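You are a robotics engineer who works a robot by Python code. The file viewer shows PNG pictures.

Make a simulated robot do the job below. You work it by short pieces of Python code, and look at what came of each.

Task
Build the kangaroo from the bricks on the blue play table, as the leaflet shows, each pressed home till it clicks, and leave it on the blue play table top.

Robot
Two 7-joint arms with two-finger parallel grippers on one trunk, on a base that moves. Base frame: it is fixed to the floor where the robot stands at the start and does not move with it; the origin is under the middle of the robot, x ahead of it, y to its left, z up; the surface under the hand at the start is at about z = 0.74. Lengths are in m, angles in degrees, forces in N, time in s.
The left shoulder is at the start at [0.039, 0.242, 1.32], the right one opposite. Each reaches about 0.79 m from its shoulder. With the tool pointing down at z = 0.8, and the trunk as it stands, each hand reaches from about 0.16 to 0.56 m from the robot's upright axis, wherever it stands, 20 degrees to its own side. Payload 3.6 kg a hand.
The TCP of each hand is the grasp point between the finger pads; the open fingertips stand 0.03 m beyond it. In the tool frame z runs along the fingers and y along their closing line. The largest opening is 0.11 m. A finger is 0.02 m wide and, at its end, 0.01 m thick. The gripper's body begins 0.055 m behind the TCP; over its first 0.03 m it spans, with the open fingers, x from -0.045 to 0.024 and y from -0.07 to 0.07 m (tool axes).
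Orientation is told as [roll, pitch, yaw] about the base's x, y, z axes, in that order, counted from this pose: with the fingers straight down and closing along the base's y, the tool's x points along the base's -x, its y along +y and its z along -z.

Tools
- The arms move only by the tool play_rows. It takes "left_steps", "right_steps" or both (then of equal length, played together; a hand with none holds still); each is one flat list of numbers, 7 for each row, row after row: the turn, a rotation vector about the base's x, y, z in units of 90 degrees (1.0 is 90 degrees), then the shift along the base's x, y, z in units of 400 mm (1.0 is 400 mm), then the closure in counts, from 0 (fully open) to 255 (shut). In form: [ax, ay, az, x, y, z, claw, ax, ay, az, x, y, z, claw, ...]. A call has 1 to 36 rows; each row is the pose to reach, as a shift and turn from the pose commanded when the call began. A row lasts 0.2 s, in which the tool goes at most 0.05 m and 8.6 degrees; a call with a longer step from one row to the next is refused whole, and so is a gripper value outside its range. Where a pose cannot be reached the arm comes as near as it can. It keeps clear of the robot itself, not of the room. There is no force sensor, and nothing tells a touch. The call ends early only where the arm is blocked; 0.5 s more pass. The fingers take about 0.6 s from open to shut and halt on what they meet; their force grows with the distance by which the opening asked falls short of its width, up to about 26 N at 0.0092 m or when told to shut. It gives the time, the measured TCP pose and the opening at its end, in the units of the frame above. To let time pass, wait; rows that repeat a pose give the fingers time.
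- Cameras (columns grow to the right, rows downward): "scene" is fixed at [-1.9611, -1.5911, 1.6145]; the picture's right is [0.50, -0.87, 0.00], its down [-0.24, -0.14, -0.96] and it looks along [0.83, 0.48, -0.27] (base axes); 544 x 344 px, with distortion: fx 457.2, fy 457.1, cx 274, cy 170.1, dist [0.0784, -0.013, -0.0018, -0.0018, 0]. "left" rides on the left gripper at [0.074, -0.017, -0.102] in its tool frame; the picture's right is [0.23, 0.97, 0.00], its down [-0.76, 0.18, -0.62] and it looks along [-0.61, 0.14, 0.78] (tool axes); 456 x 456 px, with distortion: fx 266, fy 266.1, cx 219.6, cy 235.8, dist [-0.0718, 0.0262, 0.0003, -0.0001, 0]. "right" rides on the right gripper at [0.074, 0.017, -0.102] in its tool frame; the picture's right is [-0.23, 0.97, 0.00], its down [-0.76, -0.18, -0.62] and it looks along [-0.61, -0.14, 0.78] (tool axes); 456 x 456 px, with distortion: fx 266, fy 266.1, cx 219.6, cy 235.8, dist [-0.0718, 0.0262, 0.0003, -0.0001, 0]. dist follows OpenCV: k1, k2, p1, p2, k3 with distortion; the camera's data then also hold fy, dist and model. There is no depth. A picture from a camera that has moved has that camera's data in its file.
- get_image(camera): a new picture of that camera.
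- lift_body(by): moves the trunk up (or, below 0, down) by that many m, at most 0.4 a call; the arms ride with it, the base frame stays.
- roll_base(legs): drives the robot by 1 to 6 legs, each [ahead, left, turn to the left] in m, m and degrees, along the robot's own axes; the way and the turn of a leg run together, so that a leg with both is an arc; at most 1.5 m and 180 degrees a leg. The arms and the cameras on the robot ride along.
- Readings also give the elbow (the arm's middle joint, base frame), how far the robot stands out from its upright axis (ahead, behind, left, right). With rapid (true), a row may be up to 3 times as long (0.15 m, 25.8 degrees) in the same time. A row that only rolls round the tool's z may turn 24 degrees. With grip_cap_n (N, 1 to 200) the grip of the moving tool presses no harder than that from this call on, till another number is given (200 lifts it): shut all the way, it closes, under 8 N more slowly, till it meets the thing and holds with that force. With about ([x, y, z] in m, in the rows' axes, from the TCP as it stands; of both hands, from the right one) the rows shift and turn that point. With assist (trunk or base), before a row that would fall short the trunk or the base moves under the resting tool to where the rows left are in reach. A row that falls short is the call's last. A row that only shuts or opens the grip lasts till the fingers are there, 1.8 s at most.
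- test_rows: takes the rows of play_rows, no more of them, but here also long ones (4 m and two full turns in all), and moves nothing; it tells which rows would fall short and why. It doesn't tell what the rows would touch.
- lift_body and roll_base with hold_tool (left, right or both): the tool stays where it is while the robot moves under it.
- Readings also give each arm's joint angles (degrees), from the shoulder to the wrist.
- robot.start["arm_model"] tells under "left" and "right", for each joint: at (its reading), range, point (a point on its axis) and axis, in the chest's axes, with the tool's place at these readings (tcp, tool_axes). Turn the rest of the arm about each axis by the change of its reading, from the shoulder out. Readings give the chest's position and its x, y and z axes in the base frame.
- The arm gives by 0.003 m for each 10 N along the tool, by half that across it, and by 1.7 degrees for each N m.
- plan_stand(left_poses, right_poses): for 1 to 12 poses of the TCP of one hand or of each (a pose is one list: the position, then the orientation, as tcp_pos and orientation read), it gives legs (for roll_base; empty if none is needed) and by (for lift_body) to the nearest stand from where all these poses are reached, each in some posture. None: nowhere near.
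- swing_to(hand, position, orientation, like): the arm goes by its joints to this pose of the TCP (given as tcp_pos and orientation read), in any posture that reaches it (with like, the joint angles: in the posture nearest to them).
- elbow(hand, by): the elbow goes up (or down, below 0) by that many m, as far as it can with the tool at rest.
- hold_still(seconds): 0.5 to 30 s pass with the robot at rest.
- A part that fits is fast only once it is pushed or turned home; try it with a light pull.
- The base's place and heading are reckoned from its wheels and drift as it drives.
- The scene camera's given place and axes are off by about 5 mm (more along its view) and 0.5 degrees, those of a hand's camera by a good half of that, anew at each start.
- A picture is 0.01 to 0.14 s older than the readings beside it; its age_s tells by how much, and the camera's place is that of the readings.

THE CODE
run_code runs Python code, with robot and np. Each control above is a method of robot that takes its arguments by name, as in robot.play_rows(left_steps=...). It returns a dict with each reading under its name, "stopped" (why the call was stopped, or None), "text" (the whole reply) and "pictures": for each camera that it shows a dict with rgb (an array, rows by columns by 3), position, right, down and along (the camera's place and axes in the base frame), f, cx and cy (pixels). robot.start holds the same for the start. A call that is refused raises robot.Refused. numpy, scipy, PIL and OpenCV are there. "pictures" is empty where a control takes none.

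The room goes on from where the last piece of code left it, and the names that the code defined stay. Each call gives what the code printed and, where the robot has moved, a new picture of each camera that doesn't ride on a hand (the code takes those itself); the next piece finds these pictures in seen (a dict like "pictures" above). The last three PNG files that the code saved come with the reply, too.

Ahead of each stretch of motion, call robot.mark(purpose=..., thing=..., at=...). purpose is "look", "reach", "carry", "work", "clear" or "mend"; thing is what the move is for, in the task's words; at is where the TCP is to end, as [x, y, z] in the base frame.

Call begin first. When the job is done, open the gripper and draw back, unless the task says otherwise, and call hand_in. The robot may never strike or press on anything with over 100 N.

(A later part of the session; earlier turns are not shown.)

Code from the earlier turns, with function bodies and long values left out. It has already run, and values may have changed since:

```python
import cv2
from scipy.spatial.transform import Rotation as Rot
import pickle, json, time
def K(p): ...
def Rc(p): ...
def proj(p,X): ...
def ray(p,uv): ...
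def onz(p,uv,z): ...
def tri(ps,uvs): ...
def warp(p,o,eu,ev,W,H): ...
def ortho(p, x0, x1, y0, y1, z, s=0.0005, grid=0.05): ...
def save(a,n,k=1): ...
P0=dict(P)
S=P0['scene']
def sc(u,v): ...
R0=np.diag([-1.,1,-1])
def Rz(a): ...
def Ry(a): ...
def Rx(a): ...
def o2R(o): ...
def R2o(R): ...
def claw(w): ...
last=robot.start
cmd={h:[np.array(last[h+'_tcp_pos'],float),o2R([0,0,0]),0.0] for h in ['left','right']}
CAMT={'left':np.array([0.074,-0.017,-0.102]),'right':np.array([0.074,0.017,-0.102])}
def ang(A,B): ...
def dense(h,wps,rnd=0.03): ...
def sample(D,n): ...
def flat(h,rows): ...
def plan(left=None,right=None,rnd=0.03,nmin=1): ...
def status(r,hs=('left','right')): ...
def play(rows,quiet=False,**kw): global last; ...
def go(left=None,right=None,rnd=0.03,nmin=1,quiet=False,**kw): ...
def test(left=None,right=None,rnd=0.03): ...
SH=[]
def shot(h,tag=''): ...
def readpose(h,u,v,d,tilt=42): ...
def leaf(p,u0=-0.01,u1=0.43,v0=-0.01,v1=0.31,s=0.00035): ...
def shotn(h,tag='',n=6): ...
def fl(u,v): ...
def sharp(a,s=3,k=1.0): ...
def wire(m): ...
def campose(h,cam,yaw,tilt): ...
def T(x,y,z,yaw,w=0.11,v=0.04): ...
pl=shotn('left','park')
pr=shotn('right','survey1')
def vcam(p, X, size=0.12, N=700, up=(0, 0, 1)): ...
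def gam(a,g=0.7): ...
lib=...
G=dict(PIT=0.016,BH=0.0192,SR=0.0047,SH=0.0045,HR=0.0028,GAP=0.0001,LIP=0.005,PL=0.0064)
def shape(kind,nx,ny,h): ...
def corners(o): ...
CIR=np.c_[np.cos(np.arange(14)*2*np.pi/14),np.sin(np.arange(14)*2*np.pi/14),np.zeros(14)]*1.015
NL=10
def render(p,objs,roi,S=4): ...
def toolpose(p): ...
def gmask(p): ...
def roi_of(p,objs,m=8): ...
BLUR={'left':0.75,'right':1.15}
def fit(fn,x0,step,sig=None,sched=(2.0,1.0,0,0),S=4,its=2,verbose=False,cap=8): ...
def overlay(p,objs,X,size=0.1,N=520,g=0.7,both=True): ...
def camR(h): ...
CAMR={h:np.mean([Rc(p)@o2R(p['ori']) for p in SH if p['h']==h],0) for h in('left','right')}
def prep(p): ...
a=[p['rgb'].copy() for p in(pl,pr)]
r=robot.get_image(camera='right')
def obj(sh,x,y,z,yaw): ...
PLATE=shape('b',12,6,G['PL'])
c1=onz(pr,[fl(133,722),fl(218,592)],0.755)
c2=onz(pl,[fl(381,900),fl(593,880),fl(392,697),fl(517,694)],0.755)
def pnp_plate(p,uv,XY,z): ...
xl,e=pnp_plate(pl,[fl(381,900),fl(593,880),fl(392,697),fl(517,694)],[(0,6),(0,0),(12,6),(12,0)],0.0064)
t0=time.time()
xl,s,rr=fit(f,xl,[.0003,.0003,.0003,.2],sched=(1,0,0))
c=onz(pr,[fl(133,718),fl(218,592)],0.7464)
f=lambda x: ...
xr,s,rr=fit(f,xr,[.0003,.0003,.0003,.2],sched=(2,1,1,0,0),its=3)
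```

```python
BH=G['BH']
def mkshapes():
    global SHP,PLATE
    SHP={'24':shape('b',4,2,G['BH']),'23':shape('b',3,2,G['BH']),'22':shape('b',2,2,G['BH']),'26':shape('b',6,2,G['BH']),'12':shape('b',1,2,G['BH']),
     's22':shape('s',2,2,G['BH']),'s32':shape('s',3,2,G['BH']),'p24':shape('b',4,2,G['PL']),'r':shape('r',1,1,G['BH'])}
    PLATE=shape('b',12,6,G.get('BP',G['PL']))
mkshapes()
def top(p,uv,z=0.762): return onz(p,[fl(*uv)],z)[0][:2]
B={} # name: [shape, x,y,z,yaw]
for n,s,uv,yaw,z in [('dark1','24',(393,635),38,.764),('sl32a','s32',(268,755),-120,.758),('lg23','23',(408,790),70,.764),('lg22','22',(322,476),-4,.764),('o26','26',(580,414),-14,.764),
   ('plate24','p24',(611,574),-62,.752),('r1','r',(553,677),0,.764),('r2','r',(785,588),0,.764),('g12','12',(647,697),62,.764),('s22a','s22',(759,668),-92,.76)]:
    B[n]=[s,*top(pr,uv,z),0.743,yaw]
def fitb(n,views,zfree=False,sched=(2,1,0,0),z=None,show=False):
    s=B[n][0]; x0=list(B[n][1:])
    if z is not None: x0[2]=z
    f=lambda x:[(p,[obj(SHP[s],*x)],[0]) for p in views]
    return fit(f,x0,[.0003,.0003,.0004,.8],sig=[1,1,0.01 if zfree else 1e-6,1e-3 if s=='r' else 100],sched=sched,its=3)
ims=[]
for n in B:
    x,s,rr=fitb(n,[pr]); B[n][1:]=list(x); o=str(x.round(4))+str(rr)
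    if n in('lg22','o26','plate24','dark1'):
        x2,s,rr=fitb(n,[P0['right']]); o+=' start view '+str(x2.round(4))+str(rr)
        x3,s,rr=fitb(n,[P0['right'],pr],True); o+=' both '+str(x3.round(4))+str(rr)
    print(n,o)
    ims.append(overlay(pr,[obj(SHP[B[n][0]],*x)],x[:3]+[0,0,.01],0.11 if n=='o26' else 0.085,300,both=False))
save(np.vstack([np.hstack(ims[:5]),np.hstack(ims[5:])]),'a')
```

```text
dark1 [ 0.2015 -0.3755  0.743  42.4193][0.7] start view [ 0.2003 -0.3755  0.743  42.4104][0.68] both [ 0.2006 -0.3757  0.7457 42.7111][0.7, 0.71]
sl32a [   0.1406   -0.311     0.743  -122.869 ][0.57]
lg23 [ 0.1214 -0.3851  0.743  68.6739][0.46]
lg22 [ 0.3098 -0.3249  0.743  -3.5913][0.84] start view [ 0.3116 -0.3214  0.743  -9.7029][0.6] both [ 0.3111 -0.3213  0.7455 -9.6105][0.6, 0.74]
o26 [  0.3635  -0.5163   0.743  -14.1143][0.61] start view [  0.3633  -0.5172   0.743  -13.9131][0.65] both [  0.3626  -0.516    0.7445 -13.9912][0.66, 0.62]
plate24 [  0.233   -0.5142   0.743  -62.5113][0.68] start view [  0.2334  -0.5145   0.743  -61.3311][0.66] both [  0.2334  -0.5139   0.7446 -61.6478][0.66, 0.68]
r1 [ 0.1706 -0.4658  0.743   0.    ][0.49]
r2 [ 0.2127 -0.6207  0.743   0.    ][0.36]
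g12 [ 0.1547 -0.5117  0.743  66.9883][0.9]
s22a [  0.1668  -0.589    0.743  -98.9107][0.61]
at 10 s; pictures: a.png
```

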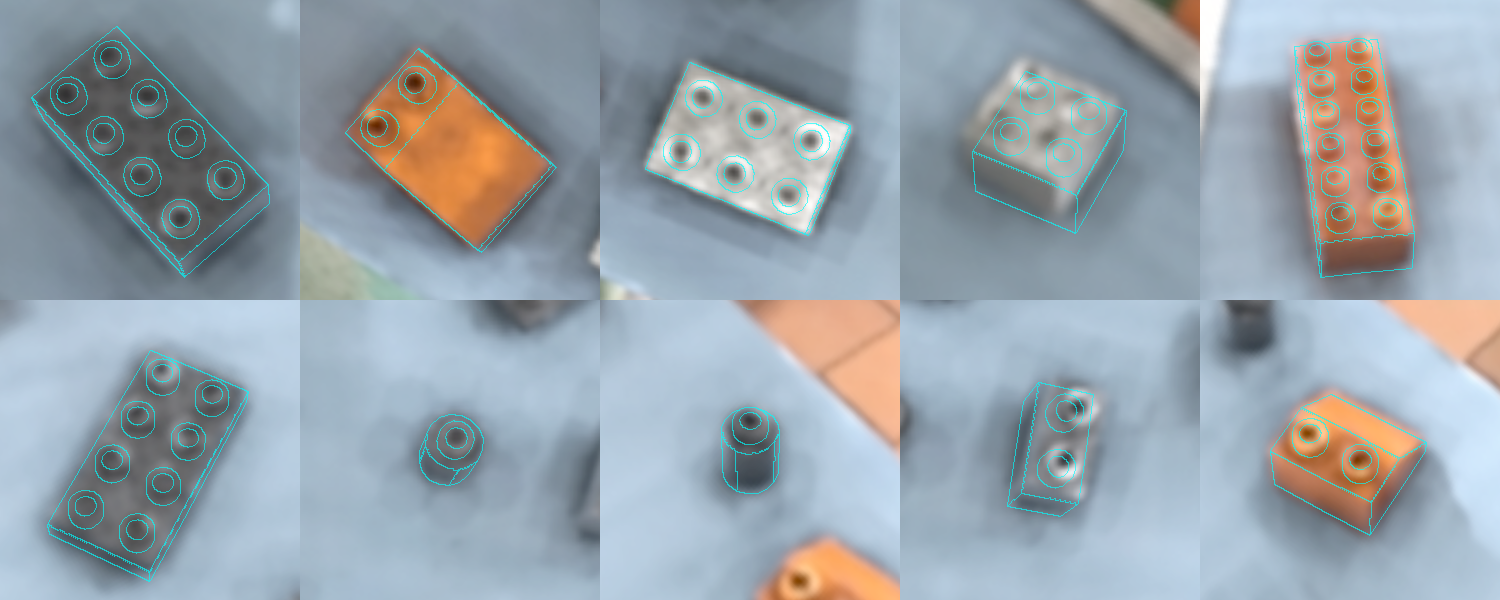

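```python
ZT=0.745
for n in B: B[n][3]=ZT
# correct the scene camera's direction with known bricks, then locate the far ones
from scipy.optimize import least_squares
known=[((392,510),B['lg23']),((322,492),B['sl32a']),((430,480),B['dark1']),((670,455),B['o26']),((648,540),B['s22a']),((710,530),B['r2']),((510,512),B['r1']),((553,530),B['g12'])]
def adj(p,r):
    q=dict(p); M=Rot.from_rotvec(r).as_matrix()
    for k in('right','down','along'): q[k]=M@p[k]
    return q
s=least_squares(lambda r:np.concatenate([proj(adj(S,r),np.array([b[1],b[2],0.757]))-sc(*uv) for uv,b in known]),np.zeros(3)); print(s.fun.round(1))
S2=adj(S,s.x)
for nm,uv in dict(a=(705,355),b=(757,377),c=(850,398),d=(828,430),e=(955,440),f=(825,468),g=(780,492),n=(495,565)).items(): print(nm,onz(S2,[sc(*uv)],0.757).round(3))
print('table',onz(S2,[sc(530,625),sc(1058,457),sc(180,178),sc(0,385)],ZT).round(3))
print('stand',onz(S2,[sc(560,462),sc(722,420),sc(650,397)],ZT).round(3))
sp=shotn('scene','',12); save(gam(sp['rgb'][160:200,290:375],0.7),'a',14)
for poses in ([[0.48,-0.6,0.777,0,0,20]],[[0.48,-0.6,0.777,0,0,20],[0.62,-0.42,0.777,0,0,20],[0.57,-0.585,0.777,0,0,20]],[[0.48,-0.6,0.777,0,0,20],[0.62,-0.42,0.777,0,0,20],[0.57,-0.585,0.777,0,0,20],[0.24,-0.155,0.78,0,0,69],[0.24,-0.155,0.99,0,0,69],[0.07,-0.505,0.777,0,0,0],[0.35,-0.05,0.777,0,0,50]]):
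    print(robot.plan_stand(right_poses=poses)['text'])
```

```text
[-0.1  0.3  0.3 -0.3  0.   0.3  0.2  0.  -0.1  0.  -0.1 -0.  -0.  -0.
 -0.2 -0.4]
a [[ 0.643 -0.419  0.757]]
b [[ 0.604 -0.488  0.757]]
c [[ 0.588 -0.585  0.757]]
d [[ 0.493 -0.603  0.757]]
e [[ 0.522 -0.707  0.757]]
f [[ 0.398 -0.64   0.757]]
g [[ 0.323 -0.632  0.757]]
n [[ 0.058 -0.513  0.757]]
table [[-0.011 -0.579  0.745]
 [ 0.558 -0.786  0.745]
 [ 1.017  0.415  0.745]
 [ 0.269  0.111  0.745]]
stand [[ 0.332 -0.428  0.745]
 [ 0.506 -0.498  0.745]
 [ 0.535 -0.415  0.745]]
legs: []
by: -0.4
legs: [[0.075, -0.075, 0.0], [0.0, 0.0, 15.0]]
by: -0.2
legs: None
by: None
at 10 s; pictures: scene, a.png
```

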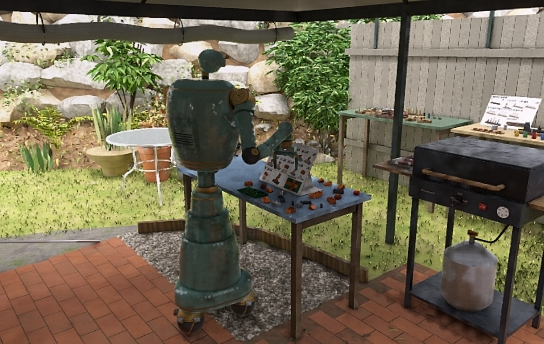

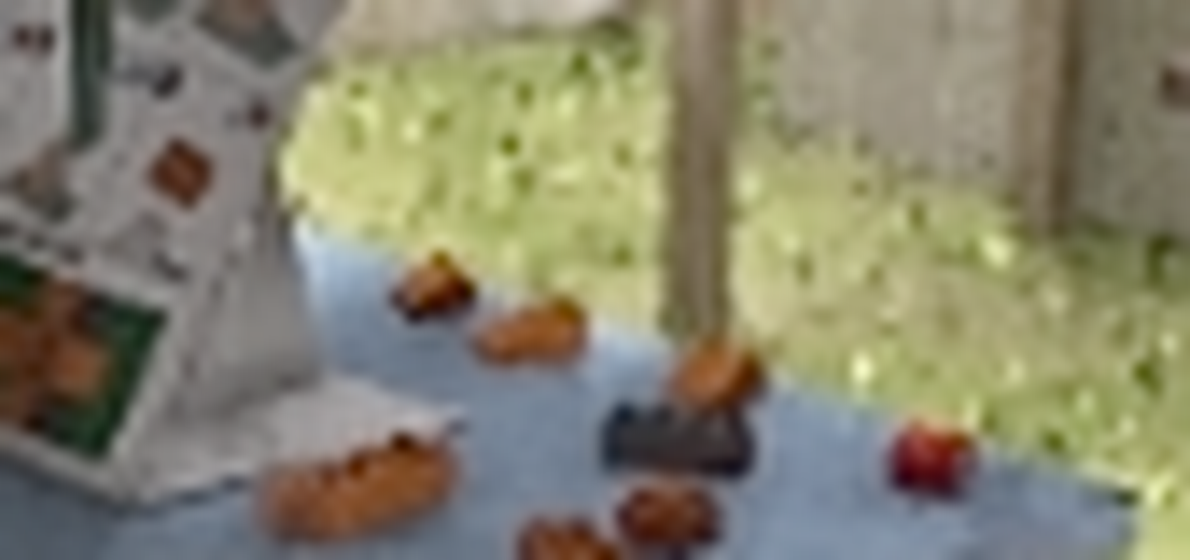

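```python
AM=robot.start['arm_model']
def fk(h,q):
    m=AM[h]; R=np.eye(3); t=np.zeros(3); pts=[]
    for i in range(7):
        a=np.array(m['axis'][i]); a/=np.linalg.norm(a); p=np.array(m['point'][i]); pts.append(R@p+t)
        M=Rot.from_rotvec(a*np.radians(q[i]-m['at'][i])).as_matrix(); t=R@(p-M@p)+t; R=R@M
    return R@np.array(m['tcp'])+t,R@np.array(m['tool_axes']).T,np.array(pts)
def chest(r): return np.array(r['chest position']),np.array(r['chest axes']).T
cp,cR=chest(last); p_,R_,pts=fk('right',last['right_joint angles']); print(cp,cR@p_+cp,last['right_tcp_pos'],R2o(cR@R_)); print((pts@cR.T+cp).round(3))
print(last['text'])
far=[[0.493,-0.603,0.777,0,0,20],[0.643,-0.419,0.777,0,0,20],[0.588,-0.585,0.777,0,0,20]]
for poses in (far[:1]+[[0.24,-0.155,0.78,0,0,69]],far+[[0.24,-0.155,0.78,0,0,69]],far+[[0.24,-0.155,0.78,0,0,69],[0.24,-0.155,0.88,0,0,69]]):
    print(robot.plan_stand(right_poses=poses)['text'])
print('floor',onz(S2,[(407,307),(503,343),(390,243),(297,338),(353,300),(243,243)],0).round(2))
print('shelf',onz(S2,[(373,165),(410,174)],0.8).round(2))
save(gam(sp['rgb'][60:230,150:330],0.7),'a',6)
```

```text
[1.9200e-02 4.0000e-04 1.3218e+00] [ 0.17017014 -0.41979732  0.96951992] [0.1714, -0.4204, 0.9696] [-0.1815357   0.14337066  9.78665527]
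[[ 0.039 -0.173  1.321]
 [ 0.039 -0.241  1.321]
 [-0.01  -0.275  1.249]
 [-0.101 -0.371  1.073]
 [-0.01  -0.399  1.086]
 [ 0.17  -0.419  1.16 ]
 [ 0.17  -0.419  1.105]]
clock: 10.4
left_tcp_pos: [0.33, 0.0243, 0.9352]
left_orientation: [16.5, -51.0, -139.0]
left_width: 0.1099
left_joint angles: [89.3, 18.6, -141.1, 91.6, -4.5, 36.4, 26.6]
left_elbow: [0.3396, 0.3255, 1.2787]
right_tcp_pos: [0.1714, -0.4204, 0.9696]
right_orientation: [-0.2, 0.1, 9.9]
right_width: 0.1098
right_joint angles: [-31.1, 21.4, 35.8, 137.2, 158.8, 146.8, 104.6]
right_elbow: [-0.0991, -0.3712, 1.0734]
left joints allow a turn about the tool's z of: [240.0, -150.0]
right joints allow a turn about the tool's z of: [90.0, -280.0]
trunk travel left (down, up): [-0.435, 0.329]
robot x, y, heading: [0.0006, -0.0008, -0.1]
stands out: [0.462, 0.27, 0.398, 0.491]
chest position: [0.0192, 0.0004, 1.3218]
chest axes: [[0.9986, 0.0, -0.0537], [0.0, 1.0, 0.0001], [0.0537, -0.0001, 0.9986]]
legs: [[-0.075, -0.15, 0.0]]
by: -0.3
legs: [[-0.075, -0.225, 0.0], [0.0, 0.0, 15.0]]
by: -0.3
legs: [[-0.075, -0.225, 0.0], [0.0, 0.0, 15.0]]
by: -0.3
floor [[ 0.69 -1.02  0.  ]
 [ 0.61 -1.56 -0.  ]
 [ 1.58 -0.65  0.  ]
 [ 0.06 -0.57 -0.  ]
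 [ 0.59 -0.7   0.  ]
 [ 0.96  0.41  0.  ]]
shelf [[ 1.03 -0.64  0.8 ]
 [ 0.93 -0.91  0.8 ]]
at 10 s; pictures: scene, a.png
```

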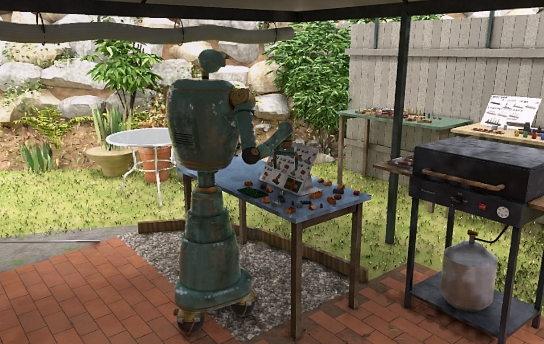

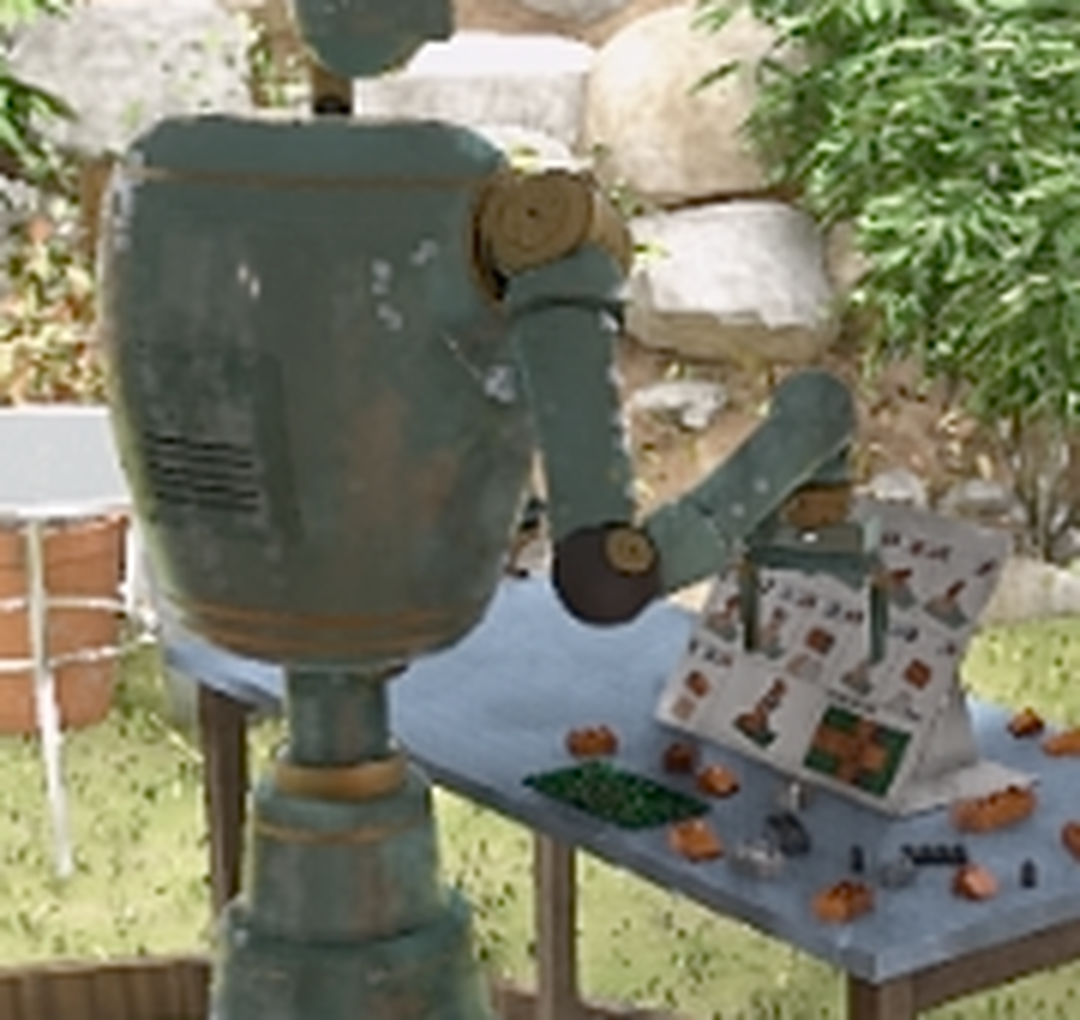

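```python
nv=np.array([0.927,-0.376,0]);tv=np.array([-0.376,-0.927,0])
def hyp(stand,x,y,z,yaw,pre=True):
    n,t,hd,dz=stand; o=n*nv+t*tv; p=Rz(-hd)@(np.array([x,y,z])-o)-[0,0,dz]
    yw=yaw-hd
    w=[T(p[0],p[1],p[2]+0.08,yw),T(*p,yw)]
    if abs(yw-10)>150: w=[T(p[0],p[1],p[2]+0.08,(yw+10)/2)]+w
    rows=plan(right=w)['right']; idx=np.unique(np.linspace(0,len(rows)-1,min(len(rows),30)).round().astype(int))
    r=robot.test_rows(right_steps=flat('right',[rows[i] for i in idx]))
    return p.round(3),yw,len(idx),r['text'][:260]
for st in [(0.07,0.15,28,-0.05),(0.06,0.19,30,-0.06)]:
    print(st)
    for nm,ps in dict(a=(0.643,-0.419,0.782,60),c=(0.588,-0.585,0.782,60),hid=(0.67,-0.32,0.782,60),foot=(0.204,-0.16,0.788,69),tail=(0.268,-0.084,0.788,69),l3=(0.24,-0.158,0.86,69),l3x=(0.21,-0.147,0.86,-21),l3y=(0.21,-0.147,0.86,159)).items():
        print(' ',nm,*hyp(st,*ps))
```

```text
(0.07, 0.15, 28, -0.05)
  a [ 0.441 -0.522  0.832] 32 12 every row is in reach
  c [ 0.315 -0.643  0.832] 32 11 every row is in reach
  hid [ 0.511 -0.447  0.832] 32 13 every row is in reach
  foot [ 0.175 -0.087  0.838] 41 13 right hand would fall short: row 4, 5, 6, 7, 8, 9, 10 (row 4: joint 4 at its end (1 is at the shoulder); short by 0.038 m and 3.0 degrees; another posture of the arm reaches the last pose; with assist the robot looks for a place from which the rows are in reac
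  tail [ 0.267 -0.05   0.838] 41 14 every row is in reach
  l3 [ 0.208 -0.102  0.91 ] 41 12 right hand would fall short: row 3, 4, 5, 6, 7, 8, 9, 10, 11, 12 (row 3: joint 4 at its end (1 is at the shoulder); short by 0.02 m and 2.0 degrees; another posture of the arm reaches the last pose; with assist the robot looks for a place from which the rows a
  l3x [ 0.187 -0.078  0.91 ] -49 13 right hand would fall short: row 3, 4, 5, 6, 7, 8, 9, 10, 11, 12, 13 (row 3: joint 4 at its end (1 is at the shoulder); short by 0.021 m and 3.0 degrees; the last pose is in reach with the trunk moved by 0.05 m; with assist the robot looks for a place from whi
  l3y [ 0.187 -0.078  0.91 ] 131 22 right hand would fall short: row 4, 5, 6, 7, 8, 9, 10, 11, 12, 13, 14, 15, 16, 17, 18, 19, 20, 21, 22 (row 4: joint 4 at its end (1 is at the shoulder); short by 0.004 m and 1.0 degrees; the last pose is in reach with the trunk moved by 0.05 m; with assist the
(0.06, 0.19, 30, -0.06)
  a [ 0.46  -0.52   0.842] 30 12 every row is in reach
  c [ 0.33  -0.636  0.842] 30 11 every row is in reach
  hid [ 0.533 -0.448  0.842] 30 13 right hand would fall short: row 13 (row 13: the arm is stretched; short by 0.008 m and 0.0 degrees; the last pose is in reach with the trunk moved by -0.1 m; with assist the robot looks for a place from which the rows are in reach)
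  foot [ 0.21  -0.076  0.848] 39 13 right hand would fall short: row 4, 5, 6, 7 (row 4: joint 4 at its end (1 is at the shoulder); short by 0.029 m and 2.0 degrees; another posture of the arm reaches the last pose; with assist the robot looks for a place from which the rows are in reach)
  tail [ 0.303 -0.043  0.848] 39 14 every row is in reach
  l3 [ 0.242 -0.093  0.92 ] 39 13 right hand would fall short: row 3, 4, 5, 6, 7, 8, 9, 10, 11 (row 3: joint 4 at its end (1 is at the shoulder); short by 0.008 m and 1.0 degrees; another posture of the arm reaches the last pose; with assist the robot looks for a place from which the rows are 
  l3x [ 0.221 -0.068  0.92 ] -51 13 right hand would fall short: row 3, 4, 5, 6, 7, 8, 9, 10, 11, 12, 13 (row 3: joint 4 at its end (1 is at the shoulder); short by 0.02 m and 3.0 degrees; another posture of the arm reaches the last pose; with assist the robot looks for a place from which the ro
  l3y [ 0.221 -0.068  0.92 ] 129 21 right hand would fall short: row 4, 5, 6, 7, 8, 9, 10, 11, 12, 13, 14, 15, 16, 17, 18, 19, 20 (row 4: joint 4 at its end (1 is at the shoulder); short by 0.006 m and 2.0 degrees; another posture of the arm reaches the last pose; with assist the robot looks for
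at 10 s; pictures: scene
```

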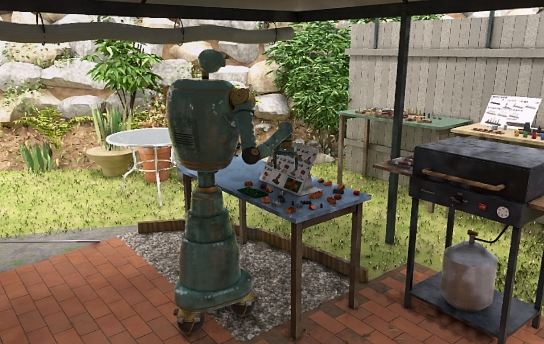

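```python
def look(h='right',tag='',n=4): return prep(shotn(h,tag,n))
survey1=pr; park=pl
robot.mark(purpose='reach',thing='dark 2x4 brick',at=[0.2006,-0.3757,0.782])
go(right=[T(0.2006,-0.3757,0.83,42.5,0.056)])
p=look(tag='hover dark1'); hov1=p
print(p['pt'].round(4),R2o(p['Rt']).round(2))
x,s,rr=fitb('dark1',[p],True); print(x,s,rr)
x2,s,rr=fitb('dark1',[p]); print(x2,s,rr)
save(overlay(p,[obj(SHP['24'],*x)],x[:3]+[0,0,.01],0.11,700),'a'); save(p['rgb'][::-1,::-1],'b',2)
```

```text
right tcp [ 0.2024 -0.3747  0.8309] ori [-0.1, -0.1, 42.6] w 0.0559 err mm [1.8 1.  0.9] rot [-0.  -0.1  0.1] q [-19.6, -1.7, 27.8, 116.6, 149.7, 117.5, 72.3]
[ 0.2023 -0.3747  0.8328] [ 4.000e-02 -2.600e-01  4.265e+01]
[ 0.20116572 -0.37669467  0.74464302 42.19290097] [6.93350567e-05 4.18299653e-05 1.68521462e-04 9.07348581e-02] [0.62]
[ 0.20103889 -0.37673151  0.745      42.30353155] [3.28783491e-05 3.20799579e-05 9.99985645e-07 8.90942850e-02] [0.62]
at 12 s; pictures: scene, a.png, b.png
```

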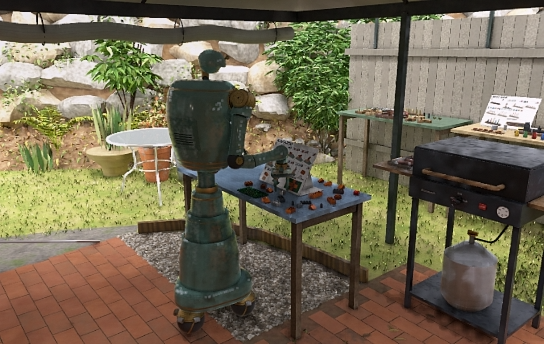

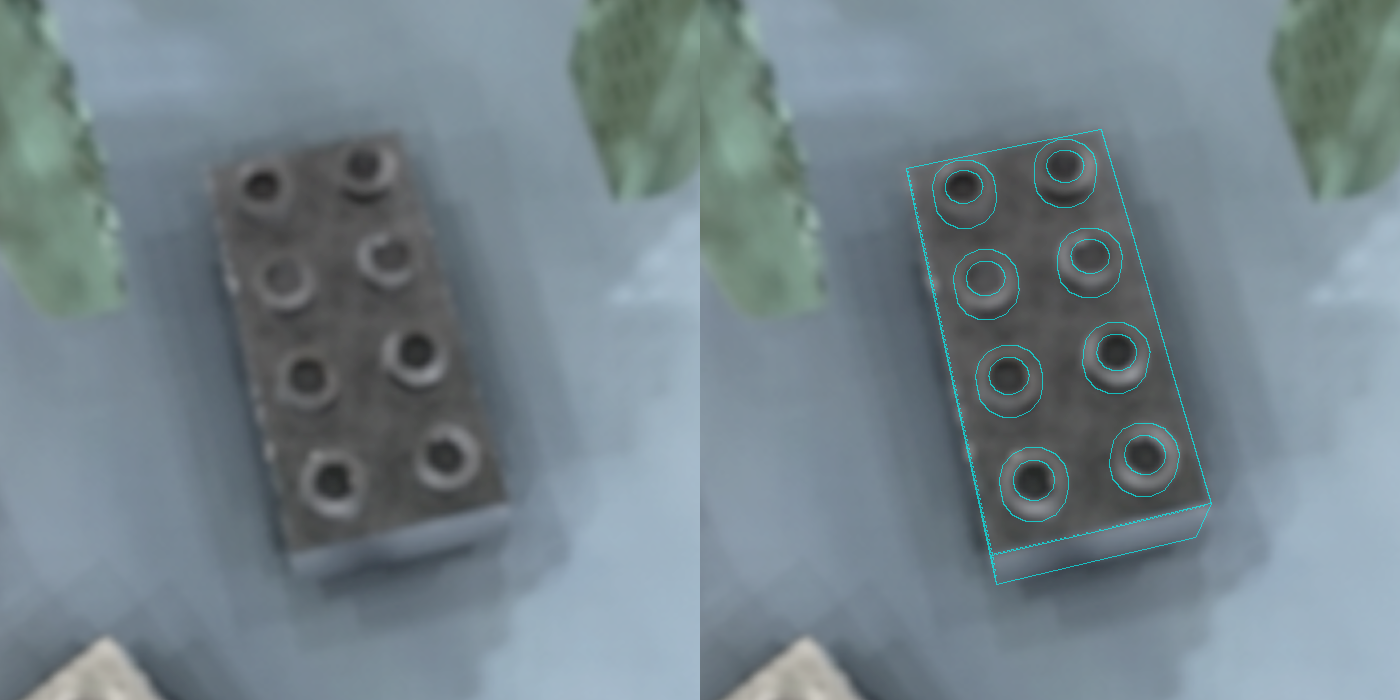

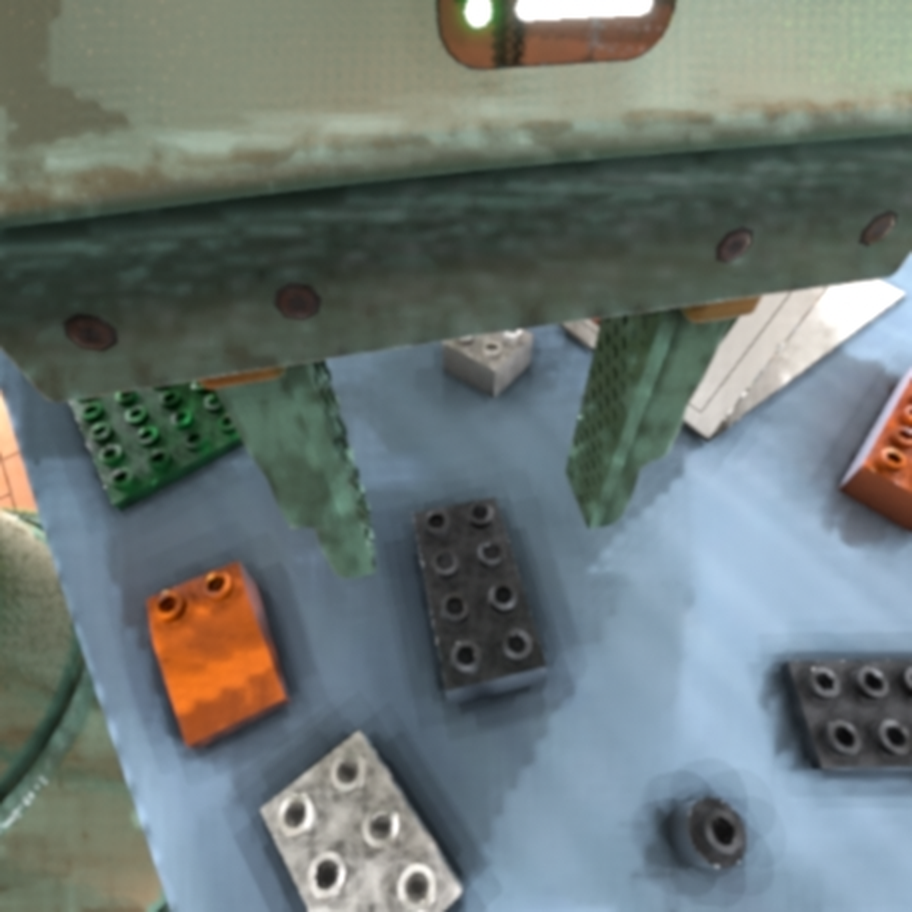

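```python
r=robot.test_rows(right_steps=[0,0,0,0,0,0,cmd['right'][2]]); print(r.keys(),r['text'])
q=robot.get_image(camera='right')['pictures']['right']; print(q['position'],hov1['position'])
for n in('sl32a','lg23','r1','plate24'):
    x,s,rr=fitb(n,[hov1],True); x2,s,rr=fitb(n,[survey1]);x3,s,rr=fitb(n,[hov1]); print(n,x.round(4),x3.round(4),x2.round(4),rr); B[n][1:]=list(x3)
# finger boxes
def fingers(p,d=(0,0,0),w=None):
    w=p['w'] if w is None else w
    out=[]
    for s in(-1,1):
        sh=shape('b',1,1,0.03); F=[]
        for q,n,lb in sh['F']: F.append((q*[0.02/0.0158,0.01/0.0158,1],n,lb))
        out.append((dict(F=F,S=np.zeros((0,3)),dim=(.01,.005,.03)),p['Rt']@np.diag([1,-1,-1.]),p['pt']+p['Rt']@(np.array([0,s*(w/2+.005),.03])+d)))
    return out
ims=[]
for p in(hov1,survey1):
    fo=fingers(p); ims.append(np.hstack([overlay(p,fo,o[2]+[0,0,.008],0.045,380) for o in fo]))
save(np.vstack(ims),'a')
```

```text
dict_keys(['stopped', 'text', 'every row is in reach', 'pictures']) every row is in reach
[ 0.1361 -0.4127  0.9345] [ 0.1361 -0.4127  0.9345]
sl32a [   0.1407   -0.3108    0.7429 -123.5341] [   0.1406   -0.3122    0.745  -123.4211] [   0.1404   -0.3118    0.745  -122.8319] [0.54]
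lg23 [ 0.1215 -0.3867  0.7451 68.5863] [ 0.1215 -0.3867  0.745  68.5831] [ 0.1212 -0.3855  0.745  68.7194] [0.48]
r1 [ 0.1702 -0.4661  0.7487  0.    ] [ 0.1709 -0.4674  0.745  -0.    ] [ 0.1701 -0.4654  0.745   0.    ] [0.58]
plate24 [  0.2325  -0.515    0.7476 -61.6445] [  0.2337  -0.5162   0.745  -61.7214] [  0.2321  -0.5137   0.745  -61.1636] [0.48]
at 12 s; pictures: scene, a.png
```

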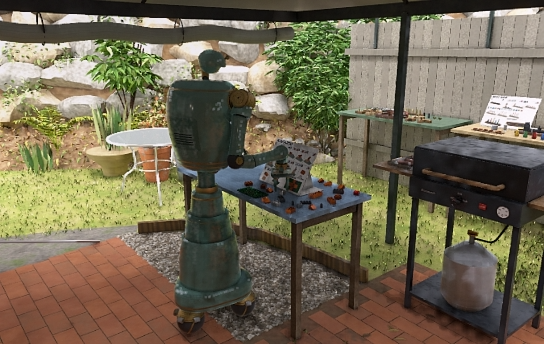

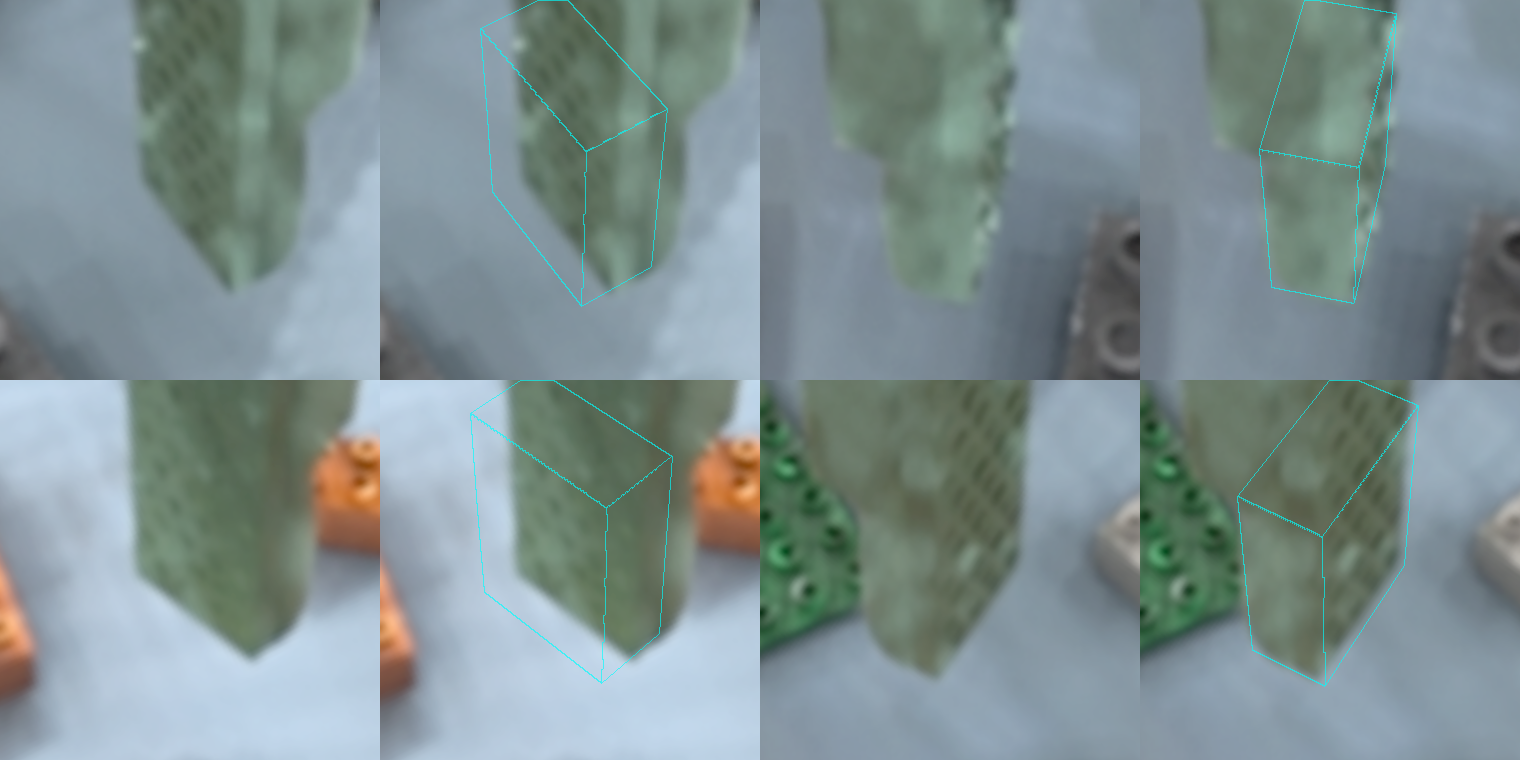

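```python
obs=[]
for p,lst in((hov1,[(0,(232,292),1),(0,(141,178),-1),(1,(212,302),1)]),(survey1,[(0,(252,280),1),(0,(137,193),-1),(1,(177,299),1),(1,(259,185),-1)])):
    fo=fingers(p)
    for k,uv,sx in lst:
        v=vcam(p,fo[k][2]+[0,0,.008],0.045,380); obs.append((p,v,uv,sx,(-1,1)[k]))
def res(x,hw=None):
    return np.concatenate([proj(v,p['pt']+p['Rt']@(np.array([sx*x[4],sy*(p['w']/2+x[3]),.03])+x[:3]))-uv for p,v,uv,sx,sy in obs])
s=least_squares(res,[0,0,0,0,.01]); print((s.x*1000).round(2),s.fun.round(1))
s=least_squares(lambda x:res(np.r_[x,0,.01]),[0,0,0]); print((s.x*1000).round(2),s.fun.round(1))
# brick dimensions
names=['dark1','lg23','sl32a']
B['dark1'][1:]=list(fitb('dark1',[hov1])[0])
G0=dict(G)
def f(x):
    G.update(BH=x[0],LIP=x[1],GAP=x[2]); out=[]
    for i,n in enumerate(names):
        k=B[n][0]; sh=shape('s' if k[0]=='s' else 'b',int(k[-1]) if k[0]!='s' else 3,2,x[0])
        out.append((hov1,[obj(sh,*x[3+4*i:7+4*i])],[0]))
    return out
for sh_,sr,hr in[(0.0045,.0047,.0028),(0.0035,.0047,.0028),(0.004,.0047,.0028),(0.005,.0047,.0028),(0.0045,.0044,.0028),(0.0045,.0047,.0031),(0.0045,.0047,.0025)]:
    G.update(SH=sh_,SR=sr,HR=hr)
    x,s,rr=fit(f,[.0192,.005,.0001]+sum([B[n][1:] for n in names],[]),[.0005,.0005,.0002]+[.0002,.0002,.0004,.4]*3,sched=(0,0),S=6,its=3)
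    print(sh_,sr,hr,(x[:3]*1000).round(2),x[5::4].round(4),rr)
G.update(G0)
```

```text
[ 2.47 -1.5  -3.86  1.2   9.57] [-1.2 -2.3  1.   0.7  0.4  1.4 -1.3 -1.9 -2.5 -1.6  0.   4.2 -3.1  0.1]
[ 3.95 -1.16 -6.78] [-2.   2.7 -5.7 -2.   4.9  6.3  2.9 -0.3 -6.2 -5.8 -2.2  7.6  0.1 -4.6]
0.0045 0.0047 0.0028 [17.35  4.7   0.18] [0.7461 0.7473 0.7464] [0.6, 0.47, 0.51]
0.0035 0.0047 0.0028 [17.81  4.67  0.34] [0.7472 0.7478 0.7473] [0.59, 0.47, 0.51]
0.004 0.0047 0.0028 [18.28  5.12  0.28] [0.7463 0.7467 0.7463] [0.59, 0.47, 0.51]
0.005 0.0047 0.0028 [16.97  4.35  0.07] [0.7462 0.7468 0.7455] [0.62, 0.48, 0.51]
0.0045 0.0044 0.0028 [17.24  4.74  0.29] [0.7472 0.7479 0.7472] [0.61, 0.47, 0.52]
0.0045 0.0047 0.0031 [16.32  3.81  0.16] [0.7474 0.7482 0.7472] [0.6, 0.52, 0.52]
0.0045 0.0047 0.0025 [17.48  4.8   0.25] [0.7461 0.7475 0.7473] [0.62, 0.49, 0.52]
at 12 s; pictures: none, as the robot has not moved
```

```python
G.update(SH=0.004,GAP=0.0002,LIP=0.005); mkshapes()
CAL={'right':[np.array([-0.0025,0.0015,0.0039]),np.zeros(3)],'left':[np.zeros(3),np.zeros(3)]}
def setcal(p,d,r):
    q=dict(p); q['position']=p['pt']+p['Rt']@(CAMT[p['h']]+d)
    M=CAMR[p['h']]@Rot.from_rotvec(r).as_matrix().T@p['Rt'].T
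    q['right'],q['down'],q['along']=M; return q
def prep(p):
    if 'Rt' not in p:
        u,_,vt=np.linalg.svd(Rc(p).T@CAMR[p['h']]); p['Rt']=u@vt; p['pt']=p['position']-p['Rt']@CAMT[p['h']]
    p.update(setcal(p,*CAL[p['h']]))
    p['I']=(255*(p.get('f32',p['rgb']).astype(np.float32)/255)**0.8).astype(np.float32); p['gm']=gmask(p); p.pop('f32',None); return p
def look(h='right',tag='',n=4):
    p=prep(shotn(h,tag,n)); p['cmd']=[cmd[h][0].copy(),cmd[h][1].copy()]; return p
for p in SH+[P0['right'],P0['left']]:
    if p['h']!='scene': prep(p)
hov1['cmd']=[cmd['right'][0].copy(),cmd['right'][1].copy()]
ZT=0.741
for n in B: B[n][3]=ZT
x,s,rr=fitb('dark1',[hov1]); print(x,fitb('dark1',[survey1])[0],fitb('dark1',[P0['right']])[0]); B['dark1'][1:]=list(x)
def corr(p,pos,R):
    # command that brings the tool to (pos,R), given the offset seen at picture p
    return np.array(pos)+(p['cmd'][0]-p['pt']), (p['cmd'][1]@p['Rt'].T)@R
pos,R=corr(hov1,[x[0],x[1],ZT+0.038],Rz(x[3])@R0); print(pos,R2o(R))
R=Rz(x[3])@R0
go(right=[[pos,R,claw(0.05),0.025]])
g0=look(tag='at dark1',n=2); print(g0['pt'],R2o(g0['Rt']),fitb('dark1',[g0])[0])
play({'right':[[pos,R,255]]})
g1=look(tag='grip dark1'); print(g1['pt'],R2o(g1['Rt']))
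x,s,rr=fitb('dark1',[g1],True); print(x,rr,(x[:3]-g1['pt'])@g1['Rt'])
save(overlay(g1,[obj(SHP['24'],*x)],x[:3]+[0,0,.01],0.11,700),'a')
```

```text
[ 0.20095176 -0.37749411  0.741      42.85098087] [ 0.20072625 -0.37609249  0.741      42.47300981] [ 0.20213614 -0.37672755  0.741      40.88865514]
[ 0.19921276 -0.37850297  0.77616967] [-4.18697337e-02  2.64881105e-01  4.26996819e+01]
right tcp [ 0.1997 -0.3781  0.776 ] ori [0.2, -0.2, 42.6] w 0.0508 err mm [ 0.5  0.4 -0.2] rot [ 0.3 -0.  -0.3] q [-16.9, -4.9, 30.6, 105.1, 154.0, 103.3, 74.3]
[ 0.19963129 -0.37680984  0.7782736 ] [ 0.2994273  -0.27861159 42.67559101] [ 0.19938657 -0.37589645  0.74100001 42.98045352]
right tcp [ 0.1999 -0.3781  0.7756] ori [0.3, 0.0, 42.9] w 0.0301 err mm [ 0.7  0.4 -0.6] rot [0.2 0.2 0. ] q [-17.2, -4.3, 29.9, 105.0, 154.4, 103.2, 74.7]
[ 0.1992706  -0.3762206   0.77747438] [ 0.24635811 -0.11330011 42.98786155]
[ 0.19861408 -0.37606507  0.74536453 44.02634277] [0.88] [0.00043769 0.00042335 0.03211116]
at 14 s; pictures: scene, a.png
```

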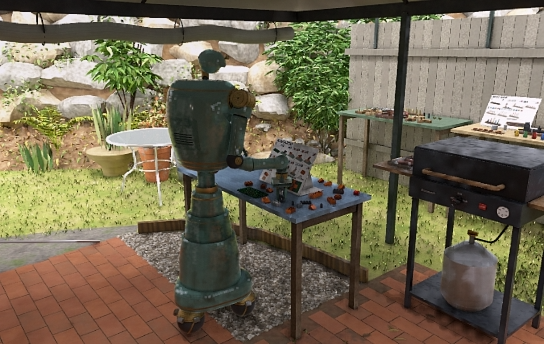

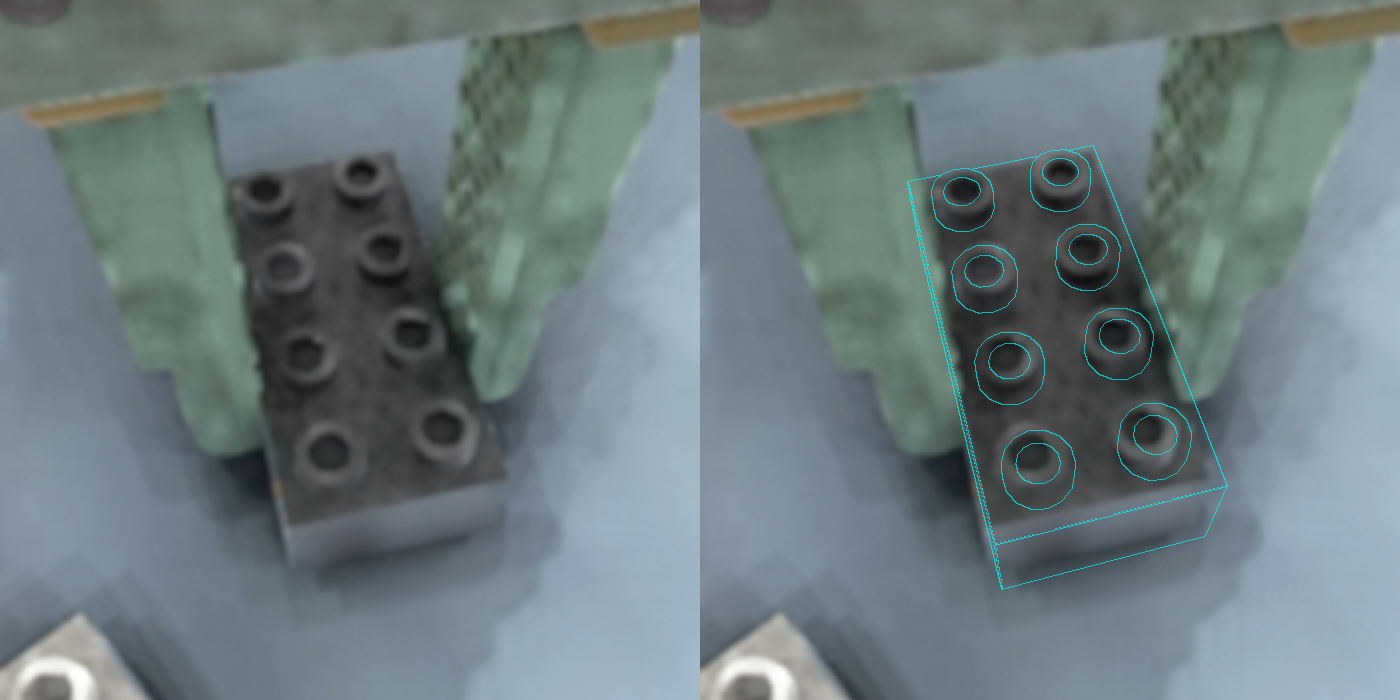

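```python
def inhand(p,sh,h):
    # h: brick origin in tool frame (x,y,z) + pitch, yaw(deg), relative to nominal upright; h[5]= yaw offset quarter turns
    Rb=p['Rt']@R0@Rz(h[4])@Ry(h[3])
    return (sh,Rb,p['pt']+p['Rt']@np.array(h[:3]))
def fithand(ps,sh,h0,sig=(.003,.002,.0015,1.0,1.0),sched=(0.6,0,0)):
    f=lambda x:[(p,[inhand(p,sh,x)],[0]) for p in ps]
    return fit(f,h0,[.00015,.00015,.0003,.5,.3],sig=sig,sched=sched,S=6,its=3,cap=4)
h,s,rr=fithand([g1],SHP['24'],[0,0,0.037,0,0]); print(h.round(4),s.round(4),rr)
o=inhand(g1,SHP['24'],h)
save(overlay(g1,[o],o[2]+[0,0,.01],0.09,700),'a')
print(fitb('dark1',[g0],True,sched=(.6,0,0)),g0['pt'])
```

```text
[-1.1000e-03  3.0000e-04  3.6300e-02 -2.5267e+00  5.6260e-01] [1.000e-04 1.000e-04 2.000e-04 2.566e-01 1.430e-01] [0.89]
(array([ 0.19986655, -0.37661989,  0.74175612, 42.2689889 ]), array([1.96686814e-04, 1.15477470e-04, 3.78092407e-04, 2.41693294e-01]), [0.96]) [ 0.19963129 -0.37680984  0.7782736 ]
at 14 s; pictures: a.png
```

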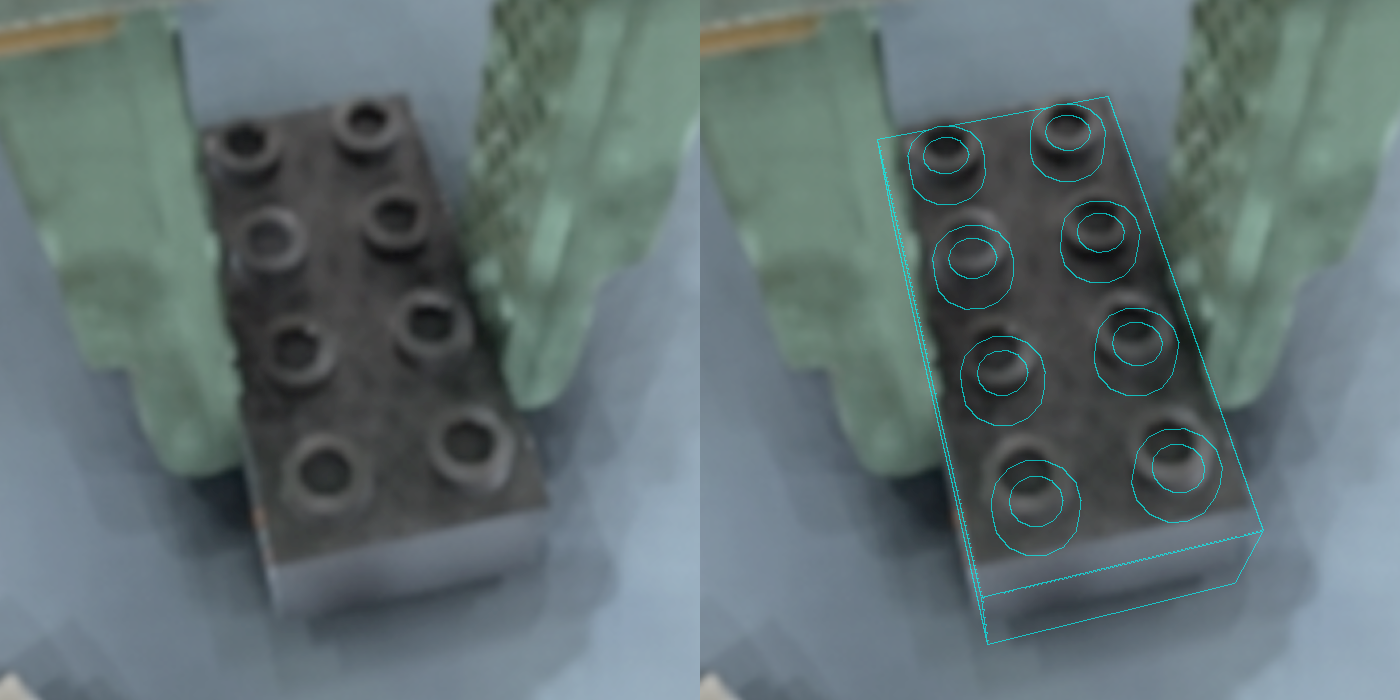

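```python
def score(p,objs,idx,S=2,M0=None):
    roi=M0[0]; M=M0[1]; u0,v0,w,h=roi; L=render(p,objs,roi,S); Mf=M.astype(np.float32); den=cv2.GaussianBlur(Mf,(0,0),3.5)+1e-6
    def op(a):
        if a.ndim==2: a=a[...,None]
        return (a-cv2.GaussianBlur(a*Mf[...,None],(0,0),3.5).reshape(a.shape)/den[...,None])[M]
    I=op(p['I'][v0:v0+h,u0:u0+w])
    A=np.hstack([op(cv2.GaussianBlur(cv2.resize((L==l).astype(np.float32),(w,h),interpolation=cv2.INTER_AREA),(0,0),BLUR[p['h']])) for l in np.unique(L)])
    c=np.linalg.solve(A.T@A+0.02*np.eye(A.shape[1]),A.T@I); return float(np.abs(I-A@c).mean()/np.abs(I).mean())
def mask0(p,objs,idx,r=8):
    roi=roi_of(p,[objs[i] for i in idx],r+2); u0,v0,w,h=roi; L=render(p,objs,roi,1)
    M=cv2.dilate(np.isin((L-1)//NL,idx).astype(np.uint8),cv2.getStructuringElement(2,(2*r+1,2*r+1)))>0
    return roi,M&~p['gm'][v0:v0+h,u0:u0+w]
import itertools
def search(fn,x0,grid):
    x0=np.array(x0,float); M=[mask0(*v) for v in fn(x0)]; best=[]
    for d in itertools.product(*[g for _,g in grid]):
        x=x0.copy()
        for (i,_),dd in zip(grid,d): x[i]+=dd
        best.append((sum(score(*v,M0=m) for v,m in zip(fn(x),M) if m[1].sum()>40),x))
    best.sort(key=lambda a:a[0]); return best[0][1],best[0][0]
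def fitb(n,views,zfree=False,rng=0.004,yr=0,z=None):
    s=B[n][0]; x0=list(B[n][1:])
    if z is not None: x0[2]=z
    f=lambda x:[(p,[obj(SHP[s],*x)],[0]) for p in views]
    g=np.arange(-rng,rng+1e-6,0.00133 if rng<0.0045 else 0.002)
    if rng: x0,_=search(f,x0,[(0,g),(1,g)]+([(3,np.arange(-yr,yr+.1,5))] if yr else []))
    return fit(f,x0,[.0002,.0002,.0004,.6],sig=[1,1,0.01 if zfree else 1e-6,1e-3 if s=='r' else 100],sched=(0.6,0,0),its=3,cap=4,S=5)
for p in(P0['right'],survey1,hov1,g0,g1):
    x,s,rr=fitb('dark1',[p],True); x2,_,r2=fitb('dark1',[p]); print(x.round(4),rr,x2.round(4),r2,'in tool',((x[:3]-p['pt'])@p['Rt']).round(4),((x2[:3]-p['pt'])@p['Rt']).round(4))
save(overlay(g1,[obj(SHP['24'],*x)],x[:3]+[0,0,.01],0.09,700),'a')
```

```text
[ 0.2027 -0.3744  0.7354 42.6759] [0.66] [ 0.2029 -0.374   0.741  42.6431] [0.67] in tool [ 0.1133 -0.0199  0.3094] [ 0.1131 -0.0195  0.3037]
[ 0.2033 -0.3736  0.7406 42.3919] [0.7] [ 0.2032 -0.3736  0.741  42.5061] [0.69] in tool [-0.0391  0.0397  0.23  ] [-0.0389  0.0397  0.2296]
[ 0.2018 -0.374   0.7416 42.3144] [0.6] [ 0.202  -0.3739  0.741  42.1891] [0.6] in tool [0.0003 0.0008 0.0912] [0.0001 0.0007 0.0918]
[ 0.2013 -0.3739  0.742  42.6067] [0.62] [ 0.2019 -0.3736  0.741  42.7105] [0.64] in tool [-0.003   0.0008  0.0363] [-0.0036  0.0006  0.0373]
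[ 0.2012 -0.3741  0.7416 42.5415] [0.58] [ 0.2015 -0.374   0.741  42.4831] [0.58] in tool [-0.0027  0.0001  0.0359] [-0.0031 -0.0001  0.0365]
at 14 s; pictures: a.png
```

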